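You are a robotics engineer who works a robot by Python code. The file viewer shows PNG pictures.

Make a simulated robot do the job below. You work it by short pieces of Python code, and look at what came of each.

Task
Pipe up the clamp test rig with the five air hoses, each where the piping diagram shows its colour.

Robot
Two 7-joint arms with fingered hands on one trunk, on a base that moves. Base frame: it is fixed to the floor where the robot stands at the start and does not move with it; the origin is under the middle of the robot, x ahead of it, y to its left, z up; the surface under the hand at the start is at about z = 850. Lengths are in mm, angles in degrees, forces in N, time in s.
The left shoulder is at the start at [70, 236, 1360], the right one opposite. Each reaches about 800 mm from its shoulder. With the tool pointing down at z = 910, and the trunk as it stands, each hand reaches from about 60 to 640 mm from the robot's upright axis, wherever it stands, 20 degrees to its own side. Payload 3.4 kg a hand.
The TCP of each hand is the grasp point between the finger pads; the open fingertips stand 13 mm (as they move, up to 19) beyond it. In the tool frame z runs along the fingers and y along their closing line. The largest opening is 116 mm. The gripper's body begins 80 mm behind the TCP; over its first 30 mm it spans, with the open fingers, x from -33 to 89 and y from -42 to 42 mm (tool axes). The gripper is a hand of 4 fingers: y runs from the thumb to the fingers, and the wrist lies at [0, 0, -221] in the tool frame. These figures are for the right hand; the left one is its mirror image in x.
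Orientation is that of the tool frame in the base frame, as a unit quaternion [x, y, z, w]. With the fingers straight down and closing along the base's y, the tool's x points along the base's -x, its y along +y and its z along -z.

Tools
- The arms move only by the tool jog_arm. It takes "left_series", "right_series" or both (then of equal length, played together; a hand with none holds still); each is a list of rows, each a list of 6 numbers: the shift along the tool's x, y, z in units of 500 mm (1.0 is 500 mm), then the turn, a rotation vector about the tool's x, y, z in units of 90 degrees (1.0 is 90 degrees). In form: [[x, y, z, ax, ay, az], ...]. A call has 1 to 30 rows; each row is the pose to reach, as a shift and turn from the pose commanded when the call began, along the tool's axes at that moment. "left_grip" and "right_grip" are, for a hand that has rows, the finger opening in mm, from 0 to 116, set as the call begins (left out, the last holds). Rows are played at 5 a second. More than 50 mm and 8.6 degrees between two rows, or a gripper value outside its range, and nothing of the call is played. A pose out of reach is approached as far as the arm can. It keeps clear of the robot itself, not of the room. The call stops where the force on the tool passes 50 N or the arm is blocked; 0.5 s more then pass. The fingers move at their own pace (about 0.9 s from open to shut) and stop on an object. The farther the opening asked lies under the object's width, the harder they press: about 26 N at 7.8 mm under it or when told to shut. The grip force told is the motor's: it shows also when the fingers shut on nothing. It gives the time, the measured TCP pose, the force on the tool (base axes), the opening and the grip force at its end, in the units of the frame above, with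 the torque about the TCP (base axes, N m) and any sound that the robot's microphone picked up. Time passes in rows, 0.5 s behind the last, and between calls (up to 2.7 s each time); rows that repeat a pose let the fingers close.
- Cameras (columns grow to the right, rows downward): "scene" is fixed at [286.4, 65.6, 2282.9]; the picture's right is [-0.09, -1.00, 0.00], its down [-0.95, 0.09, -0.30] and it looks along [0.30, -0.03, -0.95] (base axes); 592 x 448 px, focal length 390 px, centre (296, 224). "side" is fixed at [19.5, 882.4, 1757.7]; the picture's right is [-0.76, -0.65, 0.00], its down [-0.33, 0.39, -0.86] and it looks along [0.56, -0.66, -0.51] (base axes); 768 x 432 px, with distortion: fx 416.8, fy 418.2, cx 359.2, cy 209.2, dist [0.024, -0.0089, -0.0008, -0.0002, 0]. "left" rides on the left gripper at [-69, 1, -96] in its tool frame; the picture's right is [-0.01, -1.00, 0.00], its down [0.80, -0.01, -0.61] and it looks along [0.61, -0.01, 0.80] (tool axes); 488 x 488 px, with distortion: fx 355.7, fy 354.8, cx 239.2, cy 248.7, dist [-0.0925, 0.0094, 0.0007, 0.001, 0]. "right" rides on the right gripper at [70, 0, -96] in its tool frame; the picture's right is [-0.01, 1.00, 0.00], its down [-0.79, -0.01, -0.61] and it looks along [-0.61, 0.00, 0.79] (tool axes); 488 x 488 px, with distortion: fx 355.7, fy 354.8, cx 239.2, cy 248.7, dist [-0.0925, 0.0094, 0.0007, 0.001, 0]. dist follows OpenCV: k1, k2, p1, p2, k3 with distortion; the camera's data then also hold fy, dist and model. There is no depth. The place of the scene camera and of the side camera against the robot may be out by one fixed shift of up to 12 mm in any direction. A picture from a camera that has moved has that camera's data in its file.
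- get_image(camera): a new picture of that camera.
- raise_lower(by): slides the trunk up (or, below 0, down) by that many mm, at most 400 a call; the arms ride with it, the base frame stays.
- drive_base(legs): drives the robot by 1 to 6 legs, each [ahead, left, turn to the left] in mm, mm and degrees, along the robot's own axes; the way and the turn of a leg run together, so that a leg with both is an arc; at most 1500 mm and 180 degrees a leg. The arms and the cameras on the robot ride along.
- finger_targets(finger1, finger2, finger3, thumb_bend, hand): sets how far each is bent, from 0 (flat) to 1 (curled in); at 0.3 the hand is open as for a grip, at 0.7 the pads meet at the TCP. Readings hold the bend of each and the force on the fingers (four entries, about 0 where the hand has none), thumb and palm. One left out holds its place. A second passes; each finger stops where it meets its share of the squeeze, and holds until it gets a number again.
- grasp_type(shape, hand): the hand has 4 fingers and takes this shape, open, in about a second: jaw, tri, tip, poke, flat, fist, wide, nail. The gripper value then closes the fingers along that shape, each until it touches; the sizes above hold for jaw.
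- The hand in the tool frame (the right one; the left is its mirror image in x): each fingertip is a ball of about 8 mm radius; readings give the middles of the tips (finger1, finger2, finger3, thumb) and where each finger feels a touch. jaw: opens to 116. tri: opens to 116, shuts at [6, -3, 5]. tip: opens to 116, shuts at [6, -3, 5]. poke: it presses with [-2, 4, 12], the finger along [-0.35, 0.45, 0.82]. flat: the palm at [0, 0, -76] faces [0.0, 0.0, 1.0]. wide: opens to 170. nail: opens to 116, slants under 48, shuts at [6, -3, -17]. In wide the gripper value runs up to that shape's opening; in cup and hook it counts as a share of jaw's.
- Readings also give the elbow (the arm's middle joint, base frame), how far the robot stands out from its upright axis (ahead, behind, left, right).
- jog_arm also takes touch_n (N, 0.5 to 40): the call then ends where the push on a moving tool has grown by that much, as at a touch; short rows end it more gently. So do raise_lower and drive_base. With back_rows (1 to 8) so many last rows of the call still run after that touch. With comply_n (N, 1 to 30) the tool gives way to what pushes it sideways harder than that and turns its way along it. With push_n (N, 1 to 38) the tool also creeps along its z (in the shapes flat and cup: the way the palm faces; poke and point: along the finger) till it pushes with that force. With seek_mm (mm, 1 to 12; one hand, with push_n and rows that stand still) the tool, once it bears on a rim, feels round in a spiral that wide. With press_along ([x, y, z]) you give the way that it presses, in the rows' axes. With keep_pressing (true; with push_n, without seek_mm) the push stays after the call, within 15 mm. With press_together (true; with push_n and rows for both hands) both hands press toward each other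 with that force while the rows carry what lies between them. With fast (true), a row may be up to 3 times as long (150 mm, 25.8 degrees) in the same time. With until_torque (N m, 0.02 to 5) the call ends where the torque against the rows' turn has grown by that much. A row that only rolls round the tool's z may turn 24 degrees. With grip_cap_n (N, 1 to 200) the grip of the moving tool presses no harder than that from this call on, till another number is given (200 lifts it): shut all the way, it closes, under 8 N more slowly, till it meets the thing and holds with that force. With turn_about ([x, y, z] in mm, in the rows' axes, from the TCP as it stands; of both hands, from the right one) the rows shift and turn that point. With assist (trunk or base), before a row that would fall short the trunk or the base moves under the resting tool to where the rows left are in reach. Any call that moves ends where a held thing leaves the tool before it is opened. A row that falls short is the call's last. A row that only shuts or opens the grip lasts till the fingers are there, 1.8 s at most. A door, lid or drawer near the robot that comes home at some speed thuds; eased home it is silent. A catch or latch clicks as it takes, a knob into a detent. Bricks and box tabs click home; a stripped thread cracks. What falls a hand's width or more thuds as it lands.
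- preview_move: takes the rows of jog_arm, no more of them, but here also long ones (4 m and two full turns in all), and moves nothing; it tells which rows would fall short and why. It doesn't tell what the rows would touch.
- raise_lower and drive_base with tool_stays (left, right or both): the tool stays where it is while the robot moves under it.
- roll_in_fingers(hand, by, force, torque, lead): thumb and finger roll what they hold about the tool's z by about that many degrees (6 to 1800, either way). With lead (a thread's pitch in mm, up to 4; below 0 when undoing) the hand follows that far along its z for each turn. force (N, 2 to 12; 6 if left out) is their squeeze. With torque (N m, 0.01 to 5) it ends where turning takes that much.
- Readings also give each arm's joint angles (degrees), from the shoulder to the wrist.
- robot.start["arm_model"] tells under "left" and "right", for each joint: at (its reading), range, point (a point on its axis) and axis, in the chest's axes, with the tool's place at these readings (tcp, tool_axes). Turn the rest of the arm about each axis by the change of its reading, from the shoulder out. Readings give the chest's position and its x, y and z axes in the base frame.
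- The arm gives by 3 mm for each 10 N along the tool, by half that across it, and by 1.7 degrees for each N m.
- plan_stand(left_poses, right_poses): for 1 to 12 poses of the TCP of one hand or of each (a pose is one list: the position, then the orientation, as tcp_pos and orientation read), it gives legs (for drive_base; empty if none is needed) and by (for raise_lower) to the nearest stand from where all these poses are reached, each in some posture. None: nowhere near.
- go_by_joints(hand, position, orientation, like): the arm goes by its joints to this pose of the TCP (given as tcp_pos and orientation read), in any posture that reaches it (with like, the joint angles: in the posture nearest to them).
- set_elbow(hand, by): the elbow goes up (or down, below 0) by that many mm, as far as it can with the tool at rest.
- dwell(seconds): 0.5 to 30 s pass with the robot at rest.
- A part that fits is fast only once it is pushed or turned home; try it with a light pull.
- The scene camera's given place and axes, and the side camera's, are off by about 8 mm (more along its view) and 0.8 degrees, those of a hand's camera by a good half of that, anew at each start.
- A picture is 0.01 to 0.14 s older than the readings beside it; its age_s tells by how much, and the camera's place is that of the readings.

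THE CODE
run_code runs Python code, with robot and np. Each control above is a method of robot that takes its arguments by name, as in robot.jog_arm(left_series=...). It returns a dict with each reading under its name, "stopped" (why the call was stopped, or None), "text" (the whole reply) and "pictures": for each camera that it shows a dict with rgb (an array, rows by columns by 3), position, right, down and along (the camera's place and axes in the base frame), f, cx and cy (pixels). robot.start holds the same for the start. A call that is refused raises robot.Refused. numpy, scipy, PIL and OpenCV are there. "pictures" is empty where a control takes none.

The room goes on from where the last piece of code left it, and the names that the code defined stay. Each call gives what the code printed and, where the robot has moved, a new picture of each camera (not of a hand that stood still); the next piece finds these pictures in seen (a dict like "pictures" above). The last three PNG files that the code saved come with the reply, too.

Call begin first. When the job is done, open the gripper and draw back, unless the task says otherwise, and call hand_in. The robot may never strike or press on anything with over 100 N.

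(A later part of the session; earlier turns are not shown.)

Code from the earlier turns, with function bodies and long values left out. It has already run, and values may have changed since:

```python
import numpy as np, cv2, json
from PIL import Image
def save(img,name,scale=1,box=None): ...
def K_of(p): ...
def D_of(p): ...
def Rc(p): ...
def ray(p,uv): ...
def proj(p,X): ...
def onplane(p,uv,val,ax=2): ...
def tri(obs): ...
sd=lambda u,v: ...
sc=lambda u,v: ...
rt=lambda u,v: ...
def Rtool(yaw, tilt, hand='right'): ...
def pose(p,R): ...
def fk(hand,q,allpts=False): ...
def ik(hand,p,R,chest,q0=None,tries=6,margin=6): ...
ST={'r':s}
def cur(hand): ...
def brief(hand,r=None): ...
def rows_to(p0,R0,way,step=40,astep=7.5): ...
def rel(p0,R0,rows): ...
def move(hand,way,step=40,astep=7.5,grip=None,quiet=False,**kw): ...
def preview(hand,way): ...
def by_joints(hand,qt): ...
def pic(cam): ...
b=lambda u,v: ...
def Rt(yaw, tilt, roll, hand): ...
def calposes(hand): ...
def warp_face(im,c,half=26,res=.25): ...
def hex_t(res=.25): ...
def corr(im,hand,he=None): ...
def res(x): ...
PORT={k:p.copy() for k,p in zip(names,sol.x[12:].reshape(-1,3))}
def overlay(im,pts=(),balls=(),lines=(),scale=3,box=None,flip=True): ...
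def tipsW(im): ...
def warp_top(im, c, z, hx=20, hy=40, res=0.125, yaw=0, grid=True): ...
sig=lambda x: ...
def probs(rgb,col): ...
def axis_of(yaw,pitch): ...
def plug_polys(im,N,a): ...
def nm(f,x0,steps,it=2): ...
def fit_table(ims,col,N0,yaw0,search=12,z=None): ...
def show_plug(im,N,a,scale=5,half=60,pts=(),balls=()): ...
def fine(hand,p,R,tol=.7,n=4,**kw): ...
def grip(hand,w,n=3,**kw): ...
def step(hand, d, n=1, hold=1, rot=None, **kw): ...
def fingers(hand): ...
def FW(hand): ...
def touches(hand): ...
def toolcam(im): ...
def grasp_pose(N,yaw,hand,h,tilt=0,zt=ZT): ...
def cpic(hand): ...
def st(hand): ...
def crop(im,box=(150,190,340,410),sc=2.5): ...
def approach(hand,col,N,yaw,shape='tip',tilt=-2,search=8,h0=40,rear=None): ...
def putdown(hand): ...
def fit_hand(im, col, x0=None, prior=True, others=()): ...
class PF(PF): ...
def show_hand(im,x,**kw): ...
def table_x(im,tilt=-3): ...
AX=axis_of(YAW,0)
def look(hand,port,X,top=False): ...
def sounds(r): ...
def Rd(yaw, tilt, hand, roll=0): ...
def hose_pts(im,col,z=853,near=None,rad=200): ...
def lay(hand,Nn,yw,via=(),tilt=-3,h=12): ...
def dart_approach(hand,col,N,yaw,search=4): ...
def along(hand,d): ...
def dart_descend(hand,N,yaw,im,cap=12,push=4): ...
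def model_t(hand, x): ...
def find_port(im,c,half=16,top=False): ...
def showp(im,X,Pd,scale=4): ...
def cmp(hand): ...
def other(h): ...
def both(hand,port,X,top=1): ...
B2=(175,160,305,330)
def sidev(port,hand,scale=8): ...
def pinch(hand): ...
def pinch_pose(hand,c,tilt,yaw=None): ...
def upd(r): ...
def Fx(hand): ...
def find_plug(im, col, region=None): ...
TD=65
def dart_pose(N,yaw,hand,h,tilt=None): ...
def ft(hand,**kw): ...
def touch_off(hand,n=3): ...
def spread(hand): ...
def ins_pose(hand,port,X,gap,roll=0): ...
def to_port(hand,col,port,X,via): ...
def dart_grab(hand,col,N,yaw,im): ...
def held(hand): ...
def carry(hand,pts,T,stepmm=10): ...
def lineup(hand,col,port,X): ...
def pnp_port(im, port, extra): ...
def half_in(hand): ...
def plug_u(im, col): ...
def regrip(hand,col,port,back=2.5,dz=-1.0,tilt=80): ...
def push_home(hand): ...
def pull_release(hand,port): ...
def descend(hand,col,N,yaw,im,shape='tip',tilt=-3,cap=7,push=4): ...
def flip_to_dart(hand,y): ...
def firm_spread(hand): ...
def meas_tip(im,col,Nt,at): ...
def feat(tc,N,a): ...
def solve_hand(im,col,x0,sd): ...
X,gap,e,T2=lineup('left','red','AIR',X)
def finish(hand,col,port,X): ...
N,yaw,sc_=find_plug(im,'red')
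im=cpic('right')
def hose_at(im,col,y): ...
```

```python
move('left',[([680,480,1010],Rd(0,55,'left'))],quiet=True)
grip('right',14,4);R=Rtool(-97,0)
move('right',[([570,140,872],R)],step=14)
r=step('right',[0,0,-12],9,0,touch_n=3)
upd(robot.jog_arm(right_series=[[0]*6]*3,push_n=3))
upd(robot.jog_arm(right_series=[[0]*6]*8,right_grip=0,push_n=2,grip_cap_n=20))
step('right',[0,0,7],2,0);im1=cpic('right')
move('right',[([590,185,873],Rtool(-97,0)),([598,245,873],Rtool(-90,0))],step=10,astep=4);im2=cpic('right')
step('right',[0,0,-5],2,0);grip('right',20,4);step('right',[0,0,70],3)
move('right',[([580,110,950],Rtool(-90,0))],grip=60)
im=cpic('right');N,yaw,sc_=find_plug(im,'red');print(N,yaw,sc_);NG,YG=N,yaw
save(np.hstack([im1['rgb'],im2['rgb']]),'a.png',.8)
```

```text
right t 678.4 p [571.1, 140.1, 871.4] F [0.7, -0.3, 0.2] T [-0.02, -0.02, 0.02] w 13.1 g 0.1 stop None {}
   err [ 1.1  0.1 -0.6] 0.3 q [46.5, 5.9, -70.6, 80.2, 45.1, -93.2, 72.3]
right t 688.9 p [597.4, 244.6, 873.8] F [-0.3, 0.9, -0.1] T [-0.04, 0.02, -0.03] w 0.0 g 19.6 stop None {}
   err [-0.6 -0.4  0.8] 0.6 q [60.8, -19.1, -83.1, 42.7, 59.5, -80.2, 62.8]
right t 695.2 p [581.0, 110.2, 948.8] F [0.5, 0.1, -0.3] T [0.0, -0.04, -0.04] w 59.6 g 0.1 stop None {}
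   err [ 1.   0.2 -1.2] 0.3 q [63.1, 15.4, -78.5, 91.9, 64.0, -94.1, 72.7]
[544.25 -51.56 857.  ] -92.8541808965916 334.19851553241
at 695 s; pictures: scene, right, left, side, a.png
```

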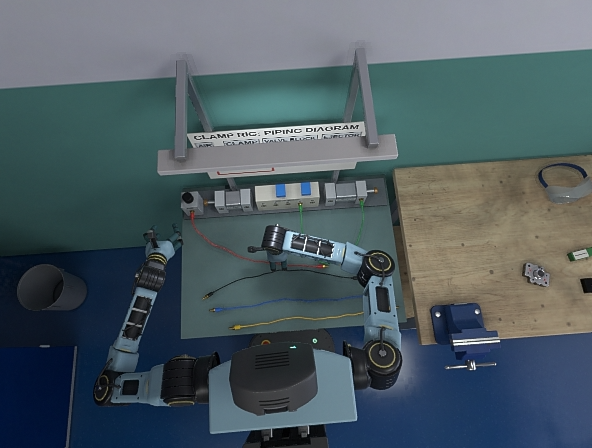

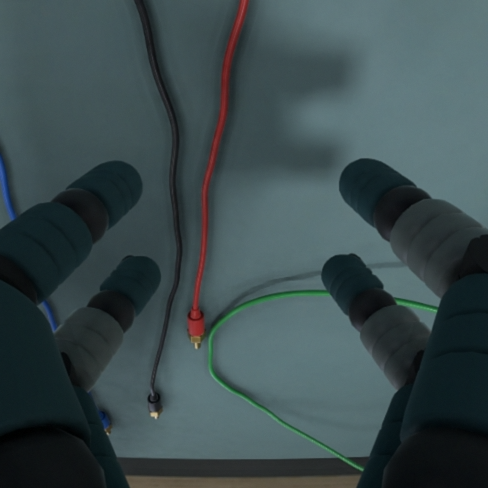

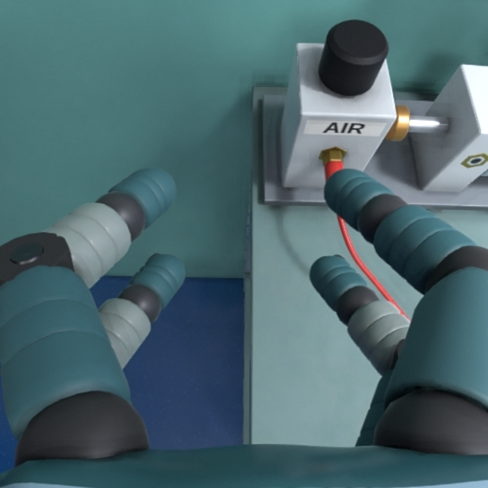

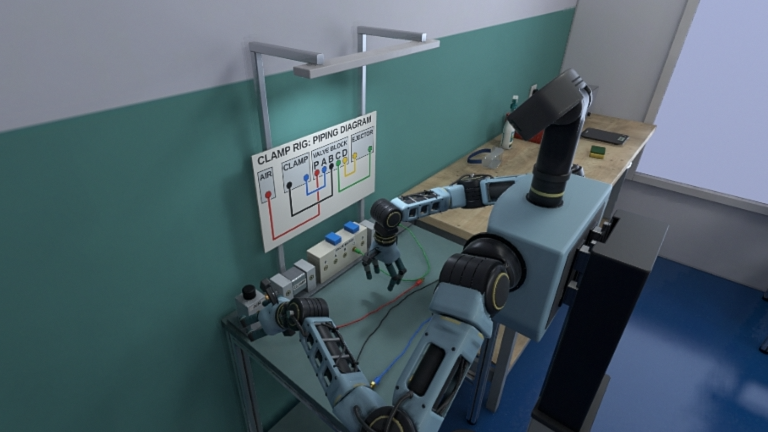

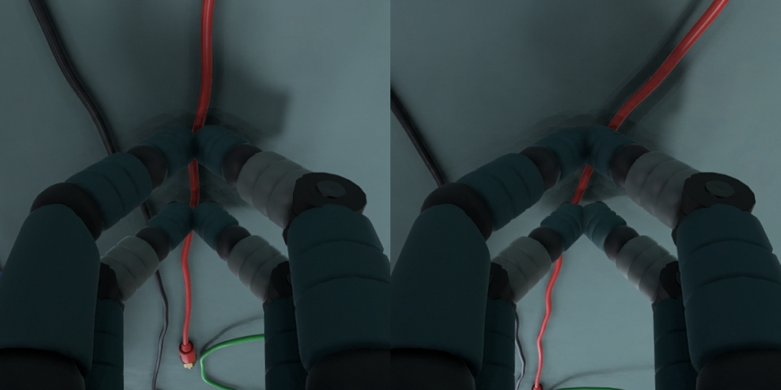

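```python
grip('right',12,5);ft('right',finger1=.7,thumb_bend=.7)
N,yaw=np.array([543.3,-53.6,857]),-93.2
a=axis_of(yaw,0)
p,R=grasp_pose(N-a*20,yaw,'right',30,-3,4.6);move('right',[(p+[0,0,20],R),(p,R)],step=20)
im=cpic('right');N,yaw,sc_=fit_table([im],'red',N,yaw,4);print(N,yaw,sc_);a=axis_of(yaw,0)
p,R=grasp_pose(N-a*20,yaw,'right',6,-3,4.6);step('right',p-im['tcp'][0],3)
r=step('right',[0,0,-11],9,0,touch_n=3);brief('right')
im1=cpic('right');Image.fromarray(crop(im1,(150,140,340,380))).save('a.png')
```

```text
right t 700.3 p [547.5, 1.7, 895.5] F [0.0, 0.0, 0.0] T [0.03, 0.0, -0.03] w 1.5 g 0.1 stop None {}
   err [ 1.12  0.15 -0.09] 0.4 q [52.6, 39.6, -77.8, 109.1, 60.0, -84.7, 69.8]
[543.14 -53.31 857.  ] -92.89746832677108 397.04555996909124
right t 703.7 p [546.5, 1.5, 866.3] F [0.6, -0.2, 2.3] T [-0.05, 0.03, -0.01] w 1.4 g 0.1 stop stopped in row 9 (right hand): the force on the tool changed by as much as was asked; the commanded pose now lies on the row's line, as far along as the tool got {}
at 704 s; pictures: scene, right, side, a.png
```

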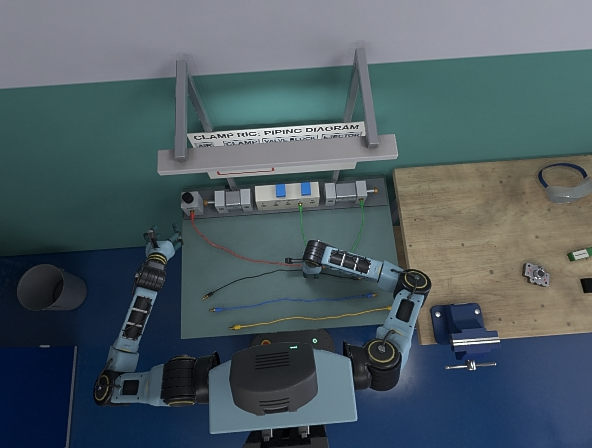

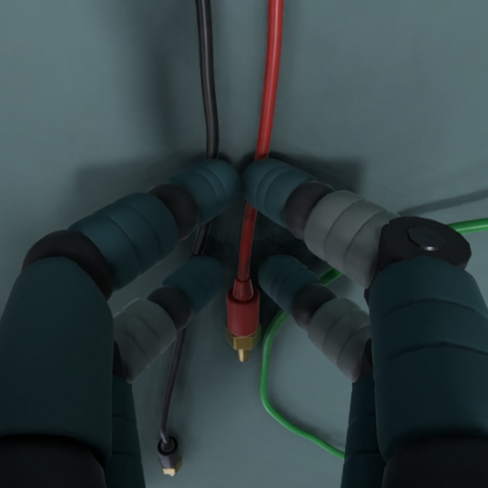

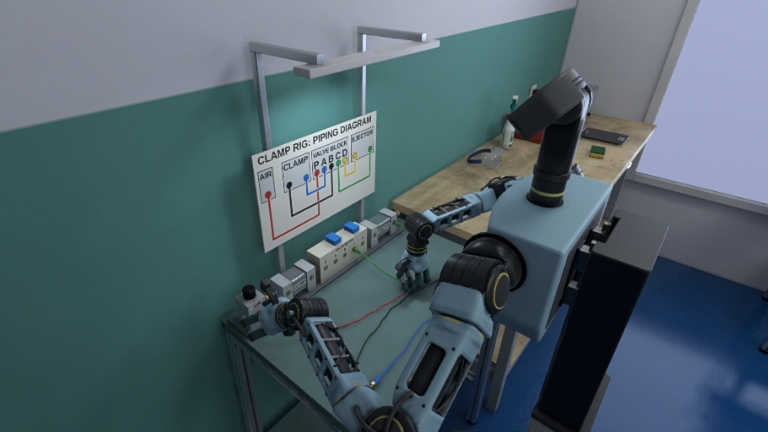

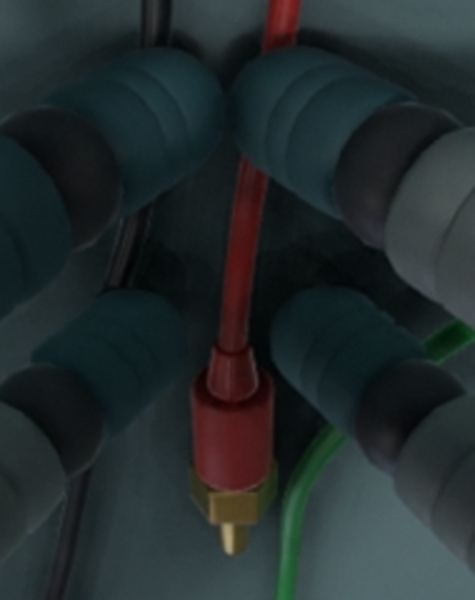

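```python
step('right',[0,0,4],1,0)
p,R=grasp_pose(N-a*19,yaw,'right',5,-12,4.6);move('right',[(p,R)],astep=3,quiet=True)
r=step('right',[0,0,-9],8,0,touch_n=3);print(pinch('right'))
upd(robot.jog_arm(right_series=[[0]*6]*3,push_n=3))
upd(robot.jog_arm(right_series=[[0]*6]*8,right_grip=0,push_n=3,grip_cap_n=8));st('right')
step('right',[2,15,5],3,1);im1=cpic('right');st('right')
Image.fromarray(crop(im1,(150,140,340,380))).save('a.png')
```

```text
[545.24 -17.01 859.97]
right t 710.7 p [546.5, 0.3, 868.2] F [0.1, 0.3, 2.8] T [-0.04, -0.02, 0.02] w 0.0 g 7.6 stop None {}
   tips [[19.0, 6.6, 7.0], [-19.0, 8.0, 3.8], [-19.6, -8.1, 4.3], [18.5, -4.0, 5.8]] ff [0.0, 4.4, 3.2, 0.0, 0.0, 0.1] bend [0.7, 0.7, 0.7, 0.7] tip
   touch [None, [-22.9, 5.4, 8.8], [-21.7, -3.1, 6.4], None]
right t 712.3 p [547.1, 13.4, 871.6] F [-0.1, -0.8, -0.1] T [0.0, 0.03, 0.01] w 0.0 g 7.8 stop None {}
   tips [[19.0, 6.6, 7.0], [-19.0, 8.0, 3.8], [-19.6, -8.1, 4.3], [18.5, -4.0, 5.8]] ff [0.0, 2.6, 2.3, 0.1, 0.0, 0.0] bend [0.7, 0.7, 0.7, 0.7] tip
   touch None
at 713 s; pictures: scene, right, side, a.png
```

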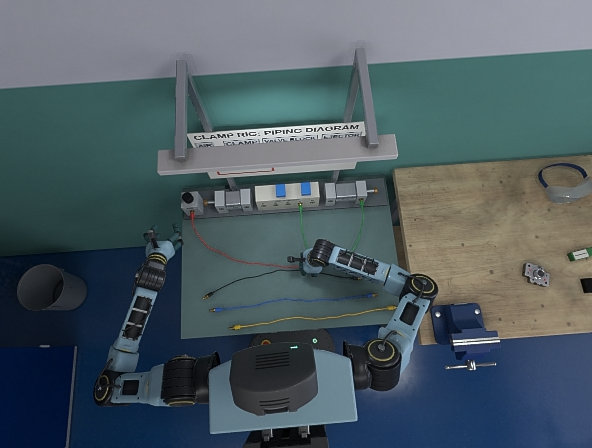

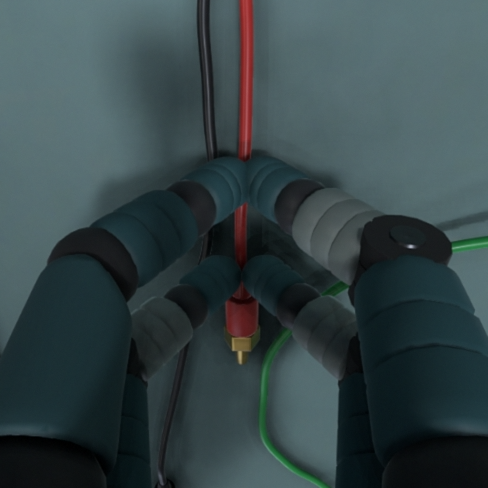

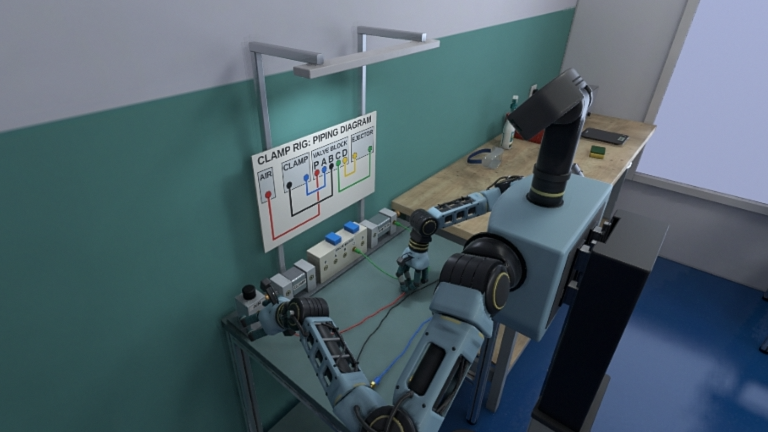

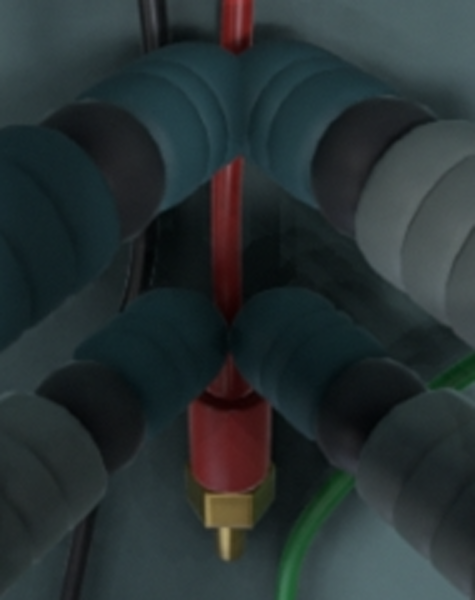

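```python
way=[grasp_pose(np.array([x,y,857.]),yw,'right',h,-12,4.6) for x,y,yw,h in ((560,35,-95,3),(590,85,-85,3),(605,105,-70,3))]
move('right',way,step=8,astep=3);fingers('right')
step('right',[0,0,-2],1,0);grip('right',25,4);step('right',[0,0,50],3)
im=cpic('right');N,yaw,sc_=find_plug(im,'red');print(N,yaw,sc_);NG,YG=N,yaw
```

```text
right t 719.8 p [594.3, 139.6, 870.8] F [-0.4, -0.7, -0.7] T [0.02, 0.0, 0.05] w 0.0 g 8.1 stop None {}
   err [ 0.97  2.53 -0.65] 0.4 q [56.5, 12.7, -79.9, 76.7, 67.1, -76.5, 40.9]
   tips [[19.0, 6.6, 7.0], [-19.0, 8.0, 3.8], [-19.6, -8.1, 4.3], [18.5, -4.0, 5.8]] ff [0.1, 2.5, 2.1, 0.1, 0.0, 0.0] bend [0.7, 0.7, 0.7, 0.7] tip
[611.65  88.7  857.  ] -66.87169875649393 428.97052656909824
at 724 s; pictures: scene, right, side
```

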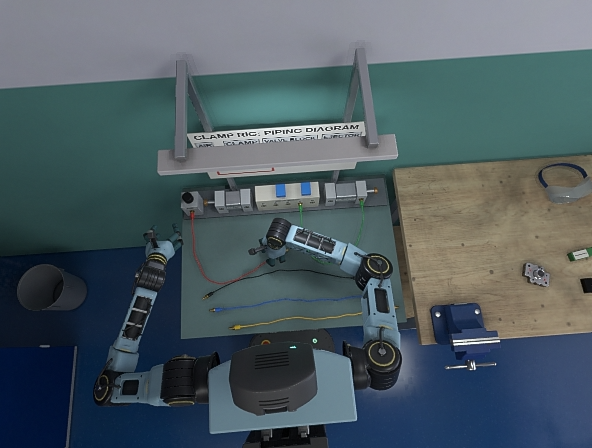

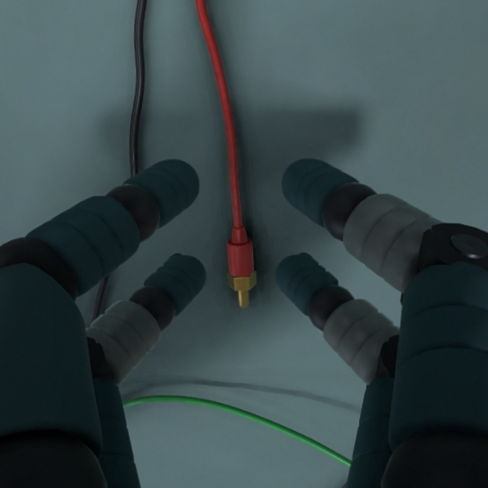

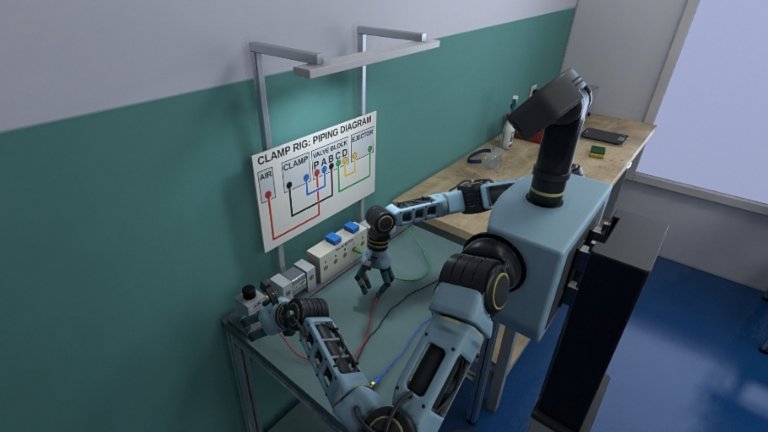

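```python
move('right',[([590,60,1000],Rtool(-45,0)),([610,-170,1030],Rtool(20,10))],grip=116,step=35);print(ST['r']['right_elbow'])
way=[([680,380,990],Rd(-10,TD,'left')),([630,180,960],Rd(-50,TD,'left'))]
preview('left',way+[dart_pose(NG,YG,'left',0)])
grip('left',25,3);move('left',way,step=30,astep=6);print(ST['r']['left_elbow'])
N,yaw,im,T=dart_approach('left','red',NG,YG)
Image.fromarray(T[1]).save('a.png')
```

```text
right t 727.7 p [608.4, -170.9, 1030.8] F [0.2, -0.3, -0.1] T [-0.01, 0.0, 0.04] w 115.7 g 0.0 stop None {}
   err [-1.6 -0.9  0.8] 0.3 q [69.2, 70.3, -72.4, 115.6, 78.6, -81.6, -65.8]
[331.5, -375.5, 1245.6]
every row is in reach
left fingertips at the last pose, as now bent (base frame): [[643.0, 103.0, 892.0], [637.0, 117.0, 857.0], [576.0, 92.0, 857.0], [582.0, 78.0, 892.0]]
left t 732.0 p [633.2, 181.0, 959.9] F [0.0, 0.4, -0.1] T [0.02, 0.01, 0.02] w 25.6 g 0.2 stop None {}
   err [ 3.2  1.  -0.1] 0.3 q [19.0, 53.3, -52.5, 114.3, 44.7, -17.1, 91.7]
[297.3, 550.4, 1112.7]
fit [614.24  88.66 857.  ] -66.9 456 elbow [406.7, 513.9, 1171.9] [61.7, 43.9, -106.5, 101.1, 78.6, 4.7, 71.8]
fit [613.83  88.33 857.  ] -66.6 449 elbow [423.3, 498.3, 1178.8] [66.2, 39.0, -115.9, 94.8, 72.7, 11.7, 81.4]
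at 736 s; pictures: scene, right, left, side, a.png
```

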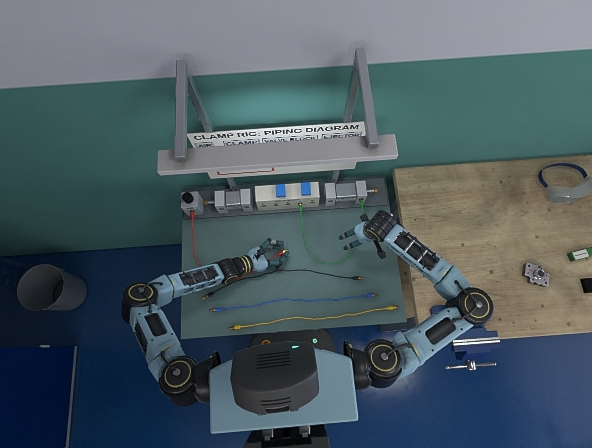

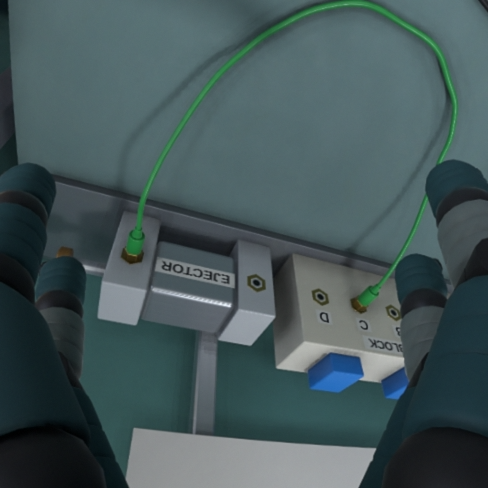

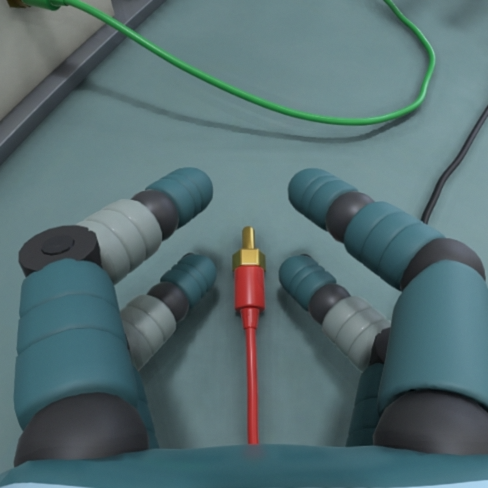

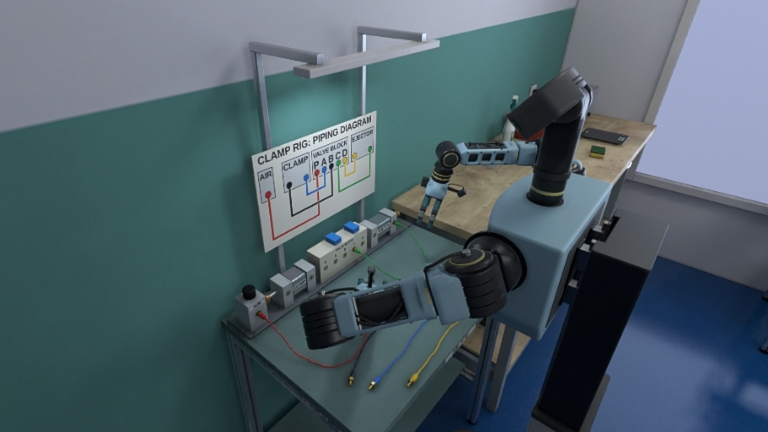

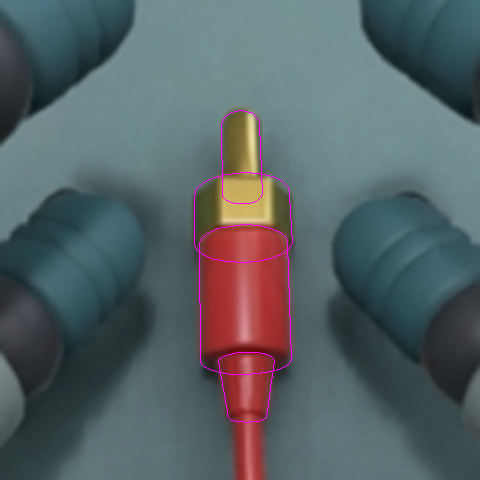

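```python
step('left',[0,0,10],2,0)
r=upd(robot.set_elbow(hand='left',by=-120));print(r['left_elbow'],r['left_joint angles'])
p,R=dart_pose(N,yaw,'left',13);move('left',[(p,R)],step=8)
im=cpic('left');N,yaw,sc_=fit_table([im],'red',N,yaw,0);print(N,yaw,sc_)
X,I1=dart_grab('left','red',N,yaw,im);T=[I1]
ok=carry('left',[(650,120,-45,25),(685,145,-20,25),(710,151,0,30)],T);print(ST['r']['left_joint angles'],ST['r']['left_elbow'])
Image.fromarray(np.hstack(T)).save('a.png')
```

```text
[397.3, 510.7, 1151.7] [54.8, 43.1, -99.4, 96.9, 12.8, 3.5, 133.0]
left t 739.2 p [607.4, 98.3, 890.0] F [-0.1, 0.3, -0.5] T [0.01, -0.01, 0.02] w 25.6 g 0.2 stop None {}
   err [-1.4  -1.63 -0.06] 0.4 q [50.9, 42.4, -96.4, 95.2, 12.2, 4.1, 131.1]
[612.95  88.23 857.  ] -66.79521991482432 444.0773818699886
pinch [605.8  103.75 858.24] [0.0, 11.6, 13.3, 0.0, 0.0, 0.1]
meas [210.92 246.75 249.56] x [ 0.47 -0.9  16.92  1.35  0.  ]
tips above axis -0.3800000000000121 [0.0, 5.2, 5.1, 0.0, 0.1, 0.1]
(650, 120, -45, 25) [0.1, 4.8, 4.8, 0.1, 0.1, 0.0] [None, [18.4, 5.7, 6.1], [18.4, -7.0, 4.8], None] None None
(685, 145, -20, 25) [0.0, 4.5, 4.6, 0.0, 0.0, 0.1] [None, [18.6, 5.9, 6.2], [18.7, -6.7, 4.8], None] None None
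(710, 151, 0, 30) [0.1, 4.3, 4.2, 0.0, 0.0, 0.1] [None, [19.1, 4.9, 4.9], [18.8, -6.5, 6.9], None] None None
[4.3, 4.8, -40.3, 93.3, -45.9, -48.3, 150.5] [262.7, 351.7, 1009.2]
at 756 s; pictures: scene, left, side, a.png
```

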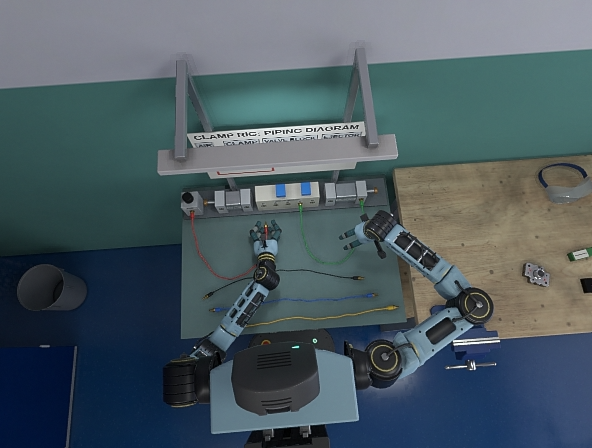

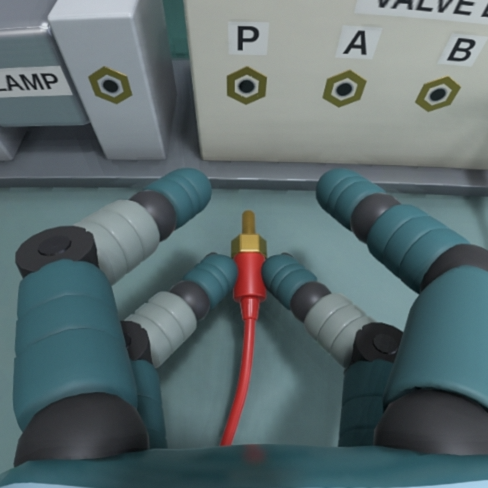

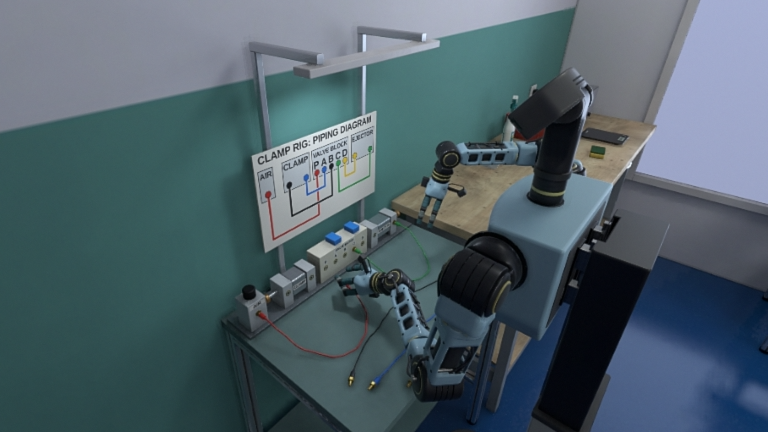

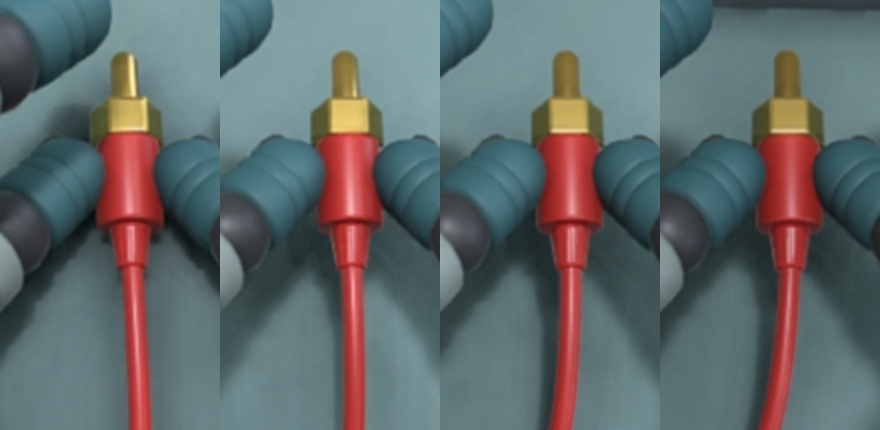

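```python
preview('left',[pinch_pose('left',PORT['P']-AX*22,80)])
firm_spread('left')
move('right',[([650,-130,990],Rtool(60,25)),([665,-85,945],Rtool(75,32))],step=30,astep=6)
X,gap,e,T2=lineup('left','red','P',X)
I,im,io,gap,off=both('left','P',X)
def pnp_off(im,port,extra,X):
    Pp,ks,d=pnp_port(im,port,extra);p,R=im['tcp'];N_,a_=model_t(im['hand'],X);e=Pp-(p+R@(N_+14*a_));g=e@AX;print('pnp',ks,'gap',round(g,2),'off',(e-g*AX)[1:]);return g,e-g*AX
pnp_off(im,'P',['A','CR','B'],X)
Image.fromarray(I).save('a.png')
```

```text
every row is in reach
left fingertips at the last pose, as now bent (base frame): [[763.0, 173.0, 949.0], [757.0, 163.0, 912.0], [757.0, 139.0, 912.0], [762.0, 122.0, 949.0]]
[0.1, 7.3, 7.2, 0.0, 0.0, 0.1]
right t 764.4 p [665.1, -83.7, 944.5] F [0.1, -0.5, 0.5] T [-0.03, 0.01, -0.02] w 115.7 g 0.2 stop None {}
   err [ 0.1  1.3 -0.5] 0.3 q [59.0, 56.3, -75.1, 91.0, 97.3, -56.6, -140.5]
meas [209.92 248.07 248.99] x [ 0.49 -0.86 16.99  0.13  1.32]
look P score 0.92 port-map [0.   1.5  3.25] gap 13.17 off [2.34 0.63] yaw/pitch -0.8 -0.0
look P score 0.93 port-map [0.   1.75 0.5 ] gap 3.88 off [ 0.2 -1.1] yaw/pitch -0.7 -0.1
look P score 0.95 port-map [0.  2.5 2.5] gap 2.02 off [-0.09  2.88] yaw/pitch -0.8 -0.1
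look P score 0.95 port-map [0.   2.75 2.5 ] gap 1.92 off [-0.03  2.68] yaw/pitch -0.7 -0.1
pinch [745.97 154.43 912.24] [0.1, 7.2, 7.2, 0.0, 0.0, 0.0] [306.6, 341.9, 1017.4]
look P score 0.95 port-map [0.   2.75 2.5 ] gap 1.92 off [-0.03  2.68] yaw/pitch -0.7 -0.1
side port 0.8 [ 0.    0.75 -0.75] tcp [750.3 154.4 931.3]
pnp ['P', 'A', 'CR', 'B'] gap 3.84 off [-0.26 -0.44]
at 770 s; pictures: scene, right, left, side, a.png
```

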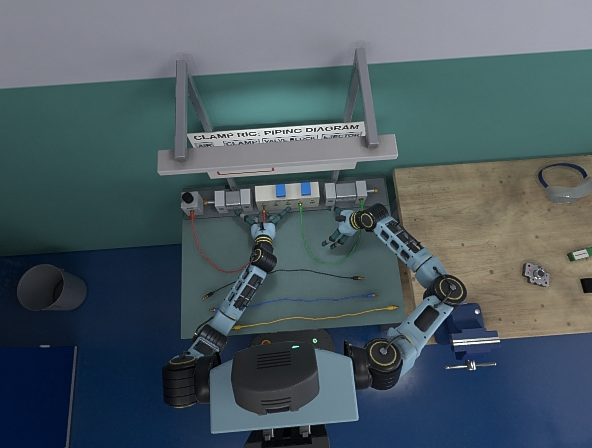

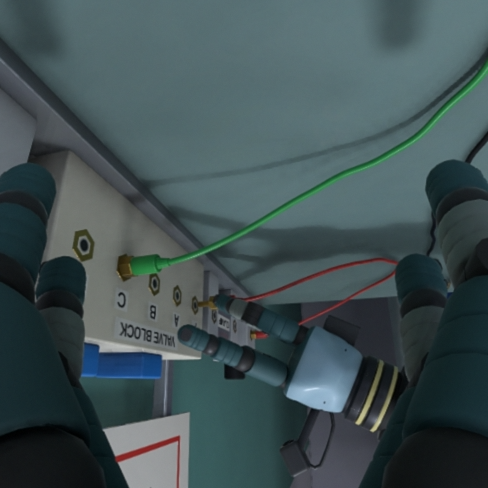

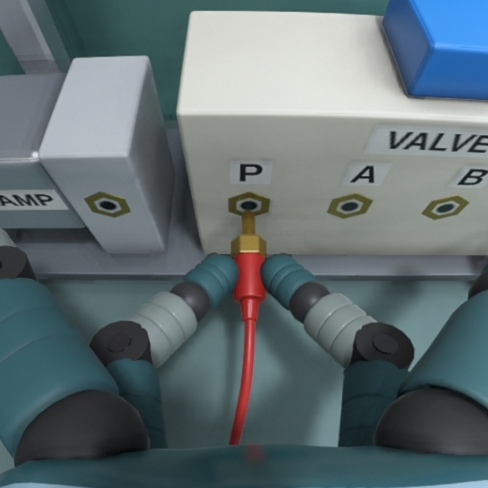

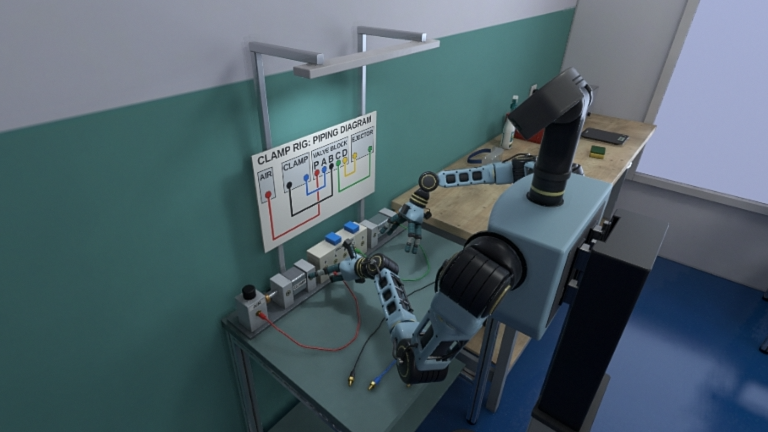

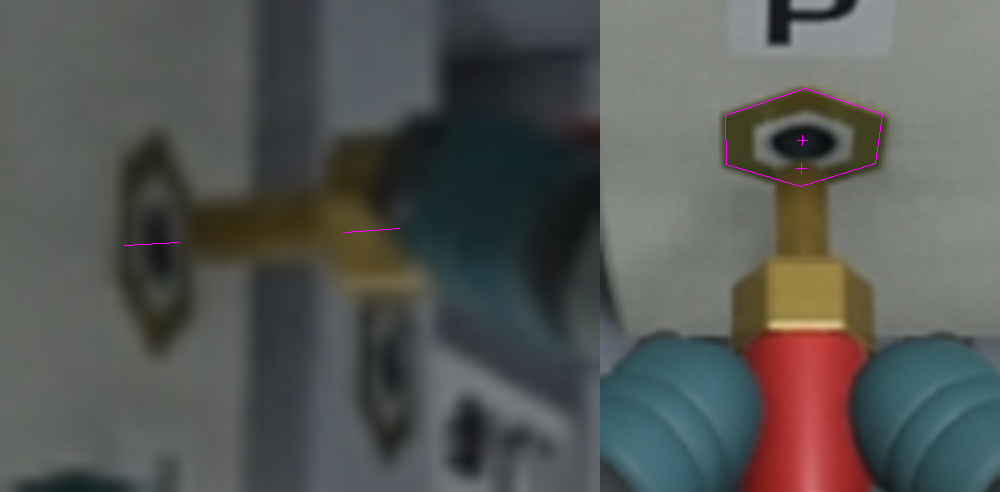

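```python
DZP={'left':1.1,'right':1.2}
def feed(hand,port,X,dist=9,extra=None):
    x0=cur(hand)[0][0];r=step(hand,AX*dist,int(dist*1.25),1,touch_n=3);brief(hand)
    im,Pd,gap,off=look(hand,port,X,top=1)
    if extra: gap,off=pnp_off(im,port,extra,X)
    Image.fromarray(showp(im,X,Pd,3)).save('b.png');return gap
step('left',[0,-.1,.7],1,1)
g=feed('left','P',X,10,['A','CR','B'])
if g<-3: finish('left','red','P',X)
```

```text
left t 773.5 p [755.7, 153.8, 933.3] F [-1.6, -0.2, -0.7] T [0.01, 0.02, -0.03] w 169.2 g 7.8 stop stopped in row 13 (left hand): the force on the tool changed by as much as was asked; the commanded pose now lies on the row's line, as far along as the tool got {}
look P score 0.93 port-map [0.   1.75 0.25] gap -3.96 off [-0.26 -1.14] yaw/pitch -0.8 -0.2
pnp ['P', 'A', 'CR', 'B'] gap -3.96 off [-0.47 -1.51]
  half [757.1 154.5 933.5] [-3.8, -0.2, -0.3] False
  half [759.7 153.  932.5] [-3.9, 0.9, -1.0] False
  half [762.3 152.9 933.6] [-6.7, 1.1, -0.4] False
dy -0.5679544149361598 pinch [757.42 152.95 914.95] [753.93 154.5  914.48]
above axis 3.7366666666666633 [1.9, -0.3, 2.3] [0.0, 21.2, 22.0, 0.0, 0.0, 0.0]
above axis -1.741666666666669 [1.7, -0.8, -0.4] [0.1, 23.1, 23.7, 0.0, 0.0, 0.0]
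above axis -0.1900000000000027 [1.2, -1.1, 0.7] [0.0, 22.9, 23.3, 0.0, 0.0, 0.0]
  push [752.1, 154.7, 931.0] [-4.0, 0.4, -1.3] [0.1, 23.9, 24.1, 0.1] None None
  push [753.5, 154.2, 931.1] [-8.7, 0.9, 0.8] [0.1, 25.7, 25.7, 0.0] None None
  push [754.8, 154.8, 930.8] [-11.7, 0.0, 0.7] [0.0, 27.4, 26.5, 0.0] None None
  push [759.1, 154.3, 931.3] [-11.8, 1.2, 1.9] [0.0, 27.9, 27.5, 0.0] snap None
  push [759.7, 154.0, 931.7] [-14.1, 0.1, 1.6] [0.1, 27.8, 27.8, 0.0] None None
  push [760.2, 153.8, 931.7] [-19.4, 1.0, 3.1] [0.1, 30.3, 29.1, 0.0] None None
  pull test 0.1 -> 6.9 moved -0.2 None
left t 816.7 p [729.0, 153.3, 961.8] F [0.1, 0.2, -0.3] T [0.02, -0.02, -0.01] w 50.3 g 0.1 stop None {}
at 817 s; pictures: scene, left, side, b.png, a.png
```

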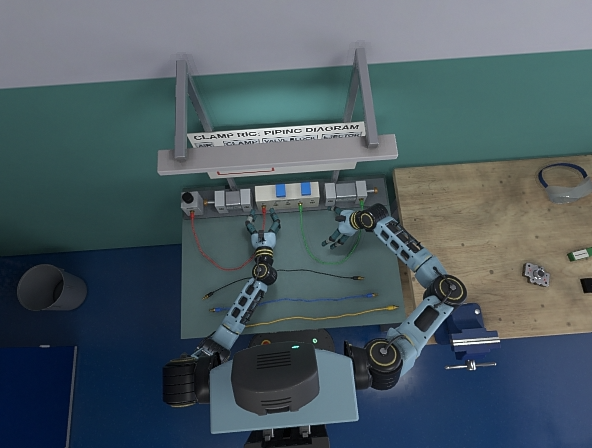

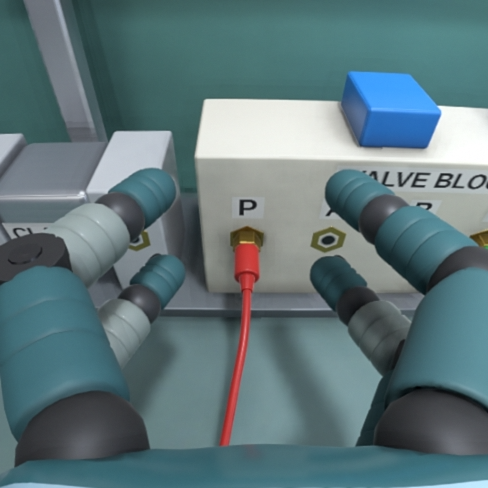

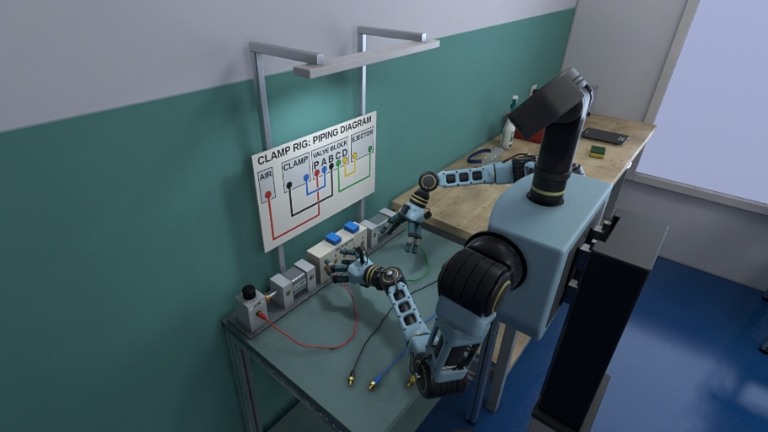

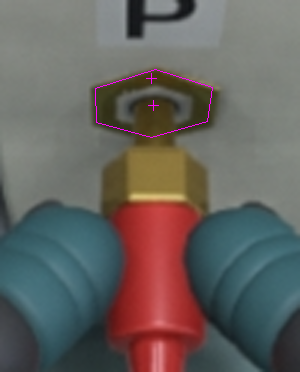

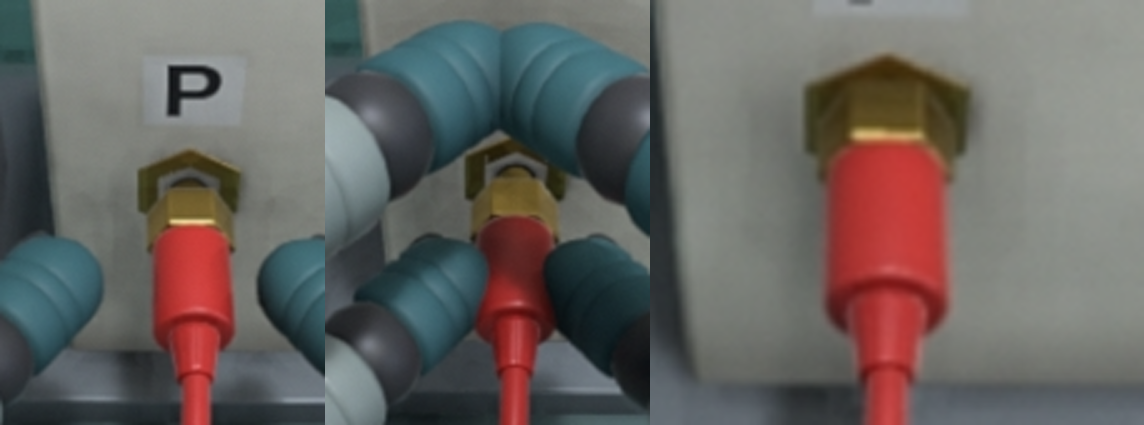

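```python
move('right',[([650,-170,1020],Rtool(50,20)),([650,-270,1080],Rtool(0,10))],step=35,astep=7);print(ST['r']['right_elbow'])
way=[([670,150,1000],Rd(-5,TD,'left')),([600,60,990],Rd(-45,TD,'left')),([505,-140,965],Rd(-88,TD,'left'))]
NG,YG=np.array([493,-178,857.]),-91
preview('left',way+[dart_pose(NG,YG,'left',0)])
move('left',way,step=30,astep=6,grip=25);print(ST['r']['left_elbow'])
N,yaw,im,T=dart_approach('left','black',NG,YG,8)
Image.fromarray(T[1]).save('a.png')
```

```text
right t 820.5 p [648.3, -268.8, 1080.3] F [0.9, 0.2, -0.6] T [0.01, 0.01, 0.03] w 115.7 g 0.0 stop None {}
   err [-1.7  1.2  0.3] 0.3 q [74.3, 72.0, -68.4, 100.2, 81.7, -88.5, -63.1]
[327.3, -377.0, 1264.4]
every row is in reach
left fingertips at the last pose, as now bent (base frame): [[529.0, -177.0, 890.0], [529.0, -162.0, 855.0], [463.0, -160.0, 856.0], [463.0, -176.0, 890.0]]
left t 824.9 p [506.6, -136.8, 961.5] F [-0.1, 0.0, 0.5] T [0.02, 0.01, -0.02] w 24.9 g 0.0 stop None {}
   err [ 1.6  3.2 -3.5] 0.3 q [47.7, 8.4, -86.3, 88.1, 67.0, -22.2, 69.0]
[420.3, 357.9, 1097.7]
fit [ 490.88 -177.57  857.  ] -95.2 275 elbow [414.3, 317.8, 1094.4] [45.7, 0.2, -89.9, 73.9, 86.6, -18.2, 46.0]
fit [ 491.11 -177.62  857.  ] -94.9 223 elbow [395.1, 305.9, 1076.5] [39.6, -2.2, -83.7, 65.6, 99.2, -25.6, 23.0]
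at 827 s; pictures: scene, right, left, side, a.png
```

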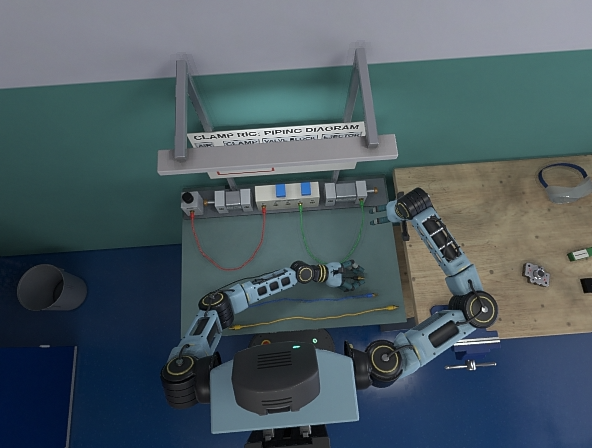

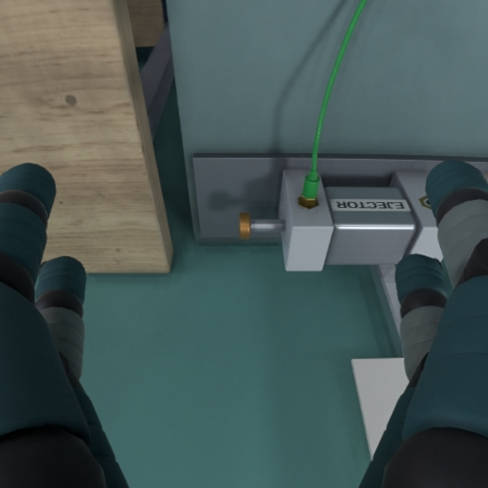

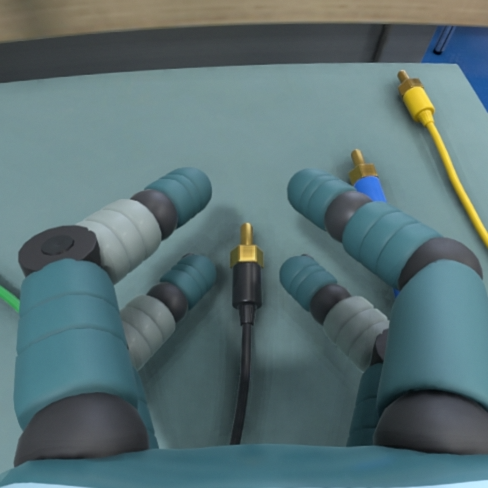

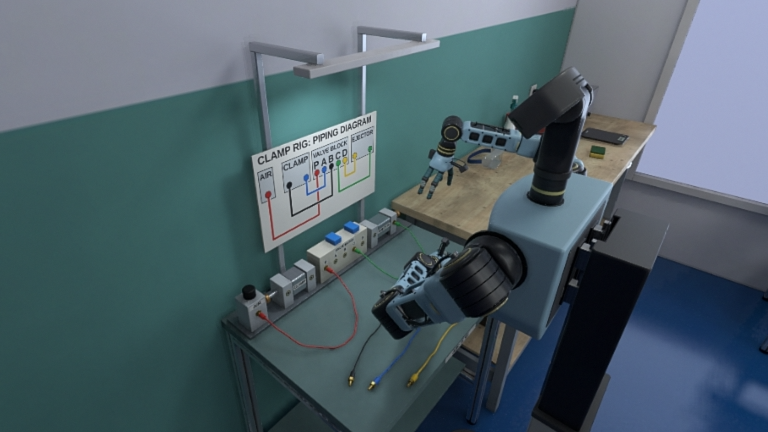

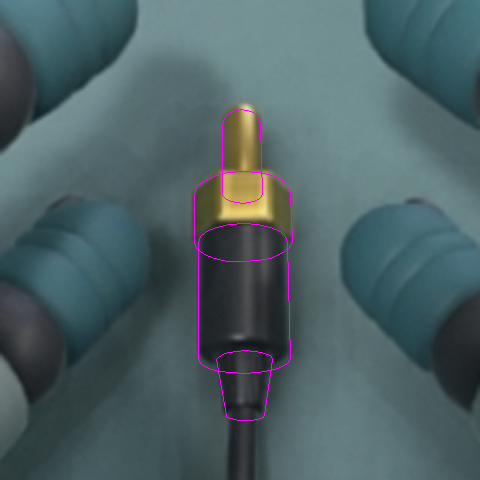

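```python
X,I1=dart_grab('left','black',N,yaw,im);T=[I1]
ok=carry('left',[(515,-120,-88,30),(560,-40,-65,45),(620,30,-35,50),(670,58,-10,52),(712,61,0,54)],T);print(ST['r']['left_joint angles'],ST['r']['left_elbow'])
Image.fromarray(np.hstack(T)).save('a.png')
preview('left',[pinch_pose('left',PORT['B']-AX*22,78)])
```

```text
pinch [ 490.99 -162.3   857.51] [0.1, 12.8, 14.6, 0.0, 0.0, 0.0]
meas [212.75 246.23    nan] x [ 0.58 -0.9  15.97  1.67 -0.  ]
tips above axis -0.44333333333332836 [0.0, 4.9, 4.8, 0.0, 0.0, 0.0]
(515, -120, -88, 30) [0.1, 4.8, 4.8, 0.1, 0.1, 0.0] [None, [18.4, 7.7, 4.6], [18.9, -5.9, 5.6], None] None None
(560, -40, -65, 45) [0.1, 4.7, 4.6, 0.1, 0.0, 0.0] [None, [19.4, 6.7, 5.9], [20.0, -5.6, 5.7], None] None None
(620, 30, -35, 50) [0.0, 4.5, 4.8, 0.0, 0.1, 0.0] [None, [18.6, 6.9, 5.9], [19.1, -5.4, 6.0], None] None None
(670, 58, -10, 52) [0.0, 4.5, 4.6, 0.0, 0.0, 0.1] [None, [19.1, 7.0, 5.8], [18.9, -5.8, 6.6], None] None None
(712, 61, 0, 54) [0.1, 4.3, 4.5, 0.0, 0.1, 0.0] [None, [19.4, 6.8, 6.3], [18.9, -5.5, 5.8], None] None None
[12.3, -6.9, -48.0, 82.3, -50.5, -56.1, 154.0] [293.4, 291.5, 1023.8]
left hand would fall short: row 1 (row 1: the arm would meet the robot's body; short by 11.0 mm and 3.0 degrees; another posture of the arm reaches the last pose; with assist the robot looks for a place from which the rows are in reach)
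left fingertips at the last pose, as now bent (base frame): [[763.0, 86.0, 950.0], [755.0, 74.0, 913.0], [755.0, 49.0, 912.0], [762.0, 31.0, 950.0]]
at 850 s; pictures: scene, left, side, a.png
```

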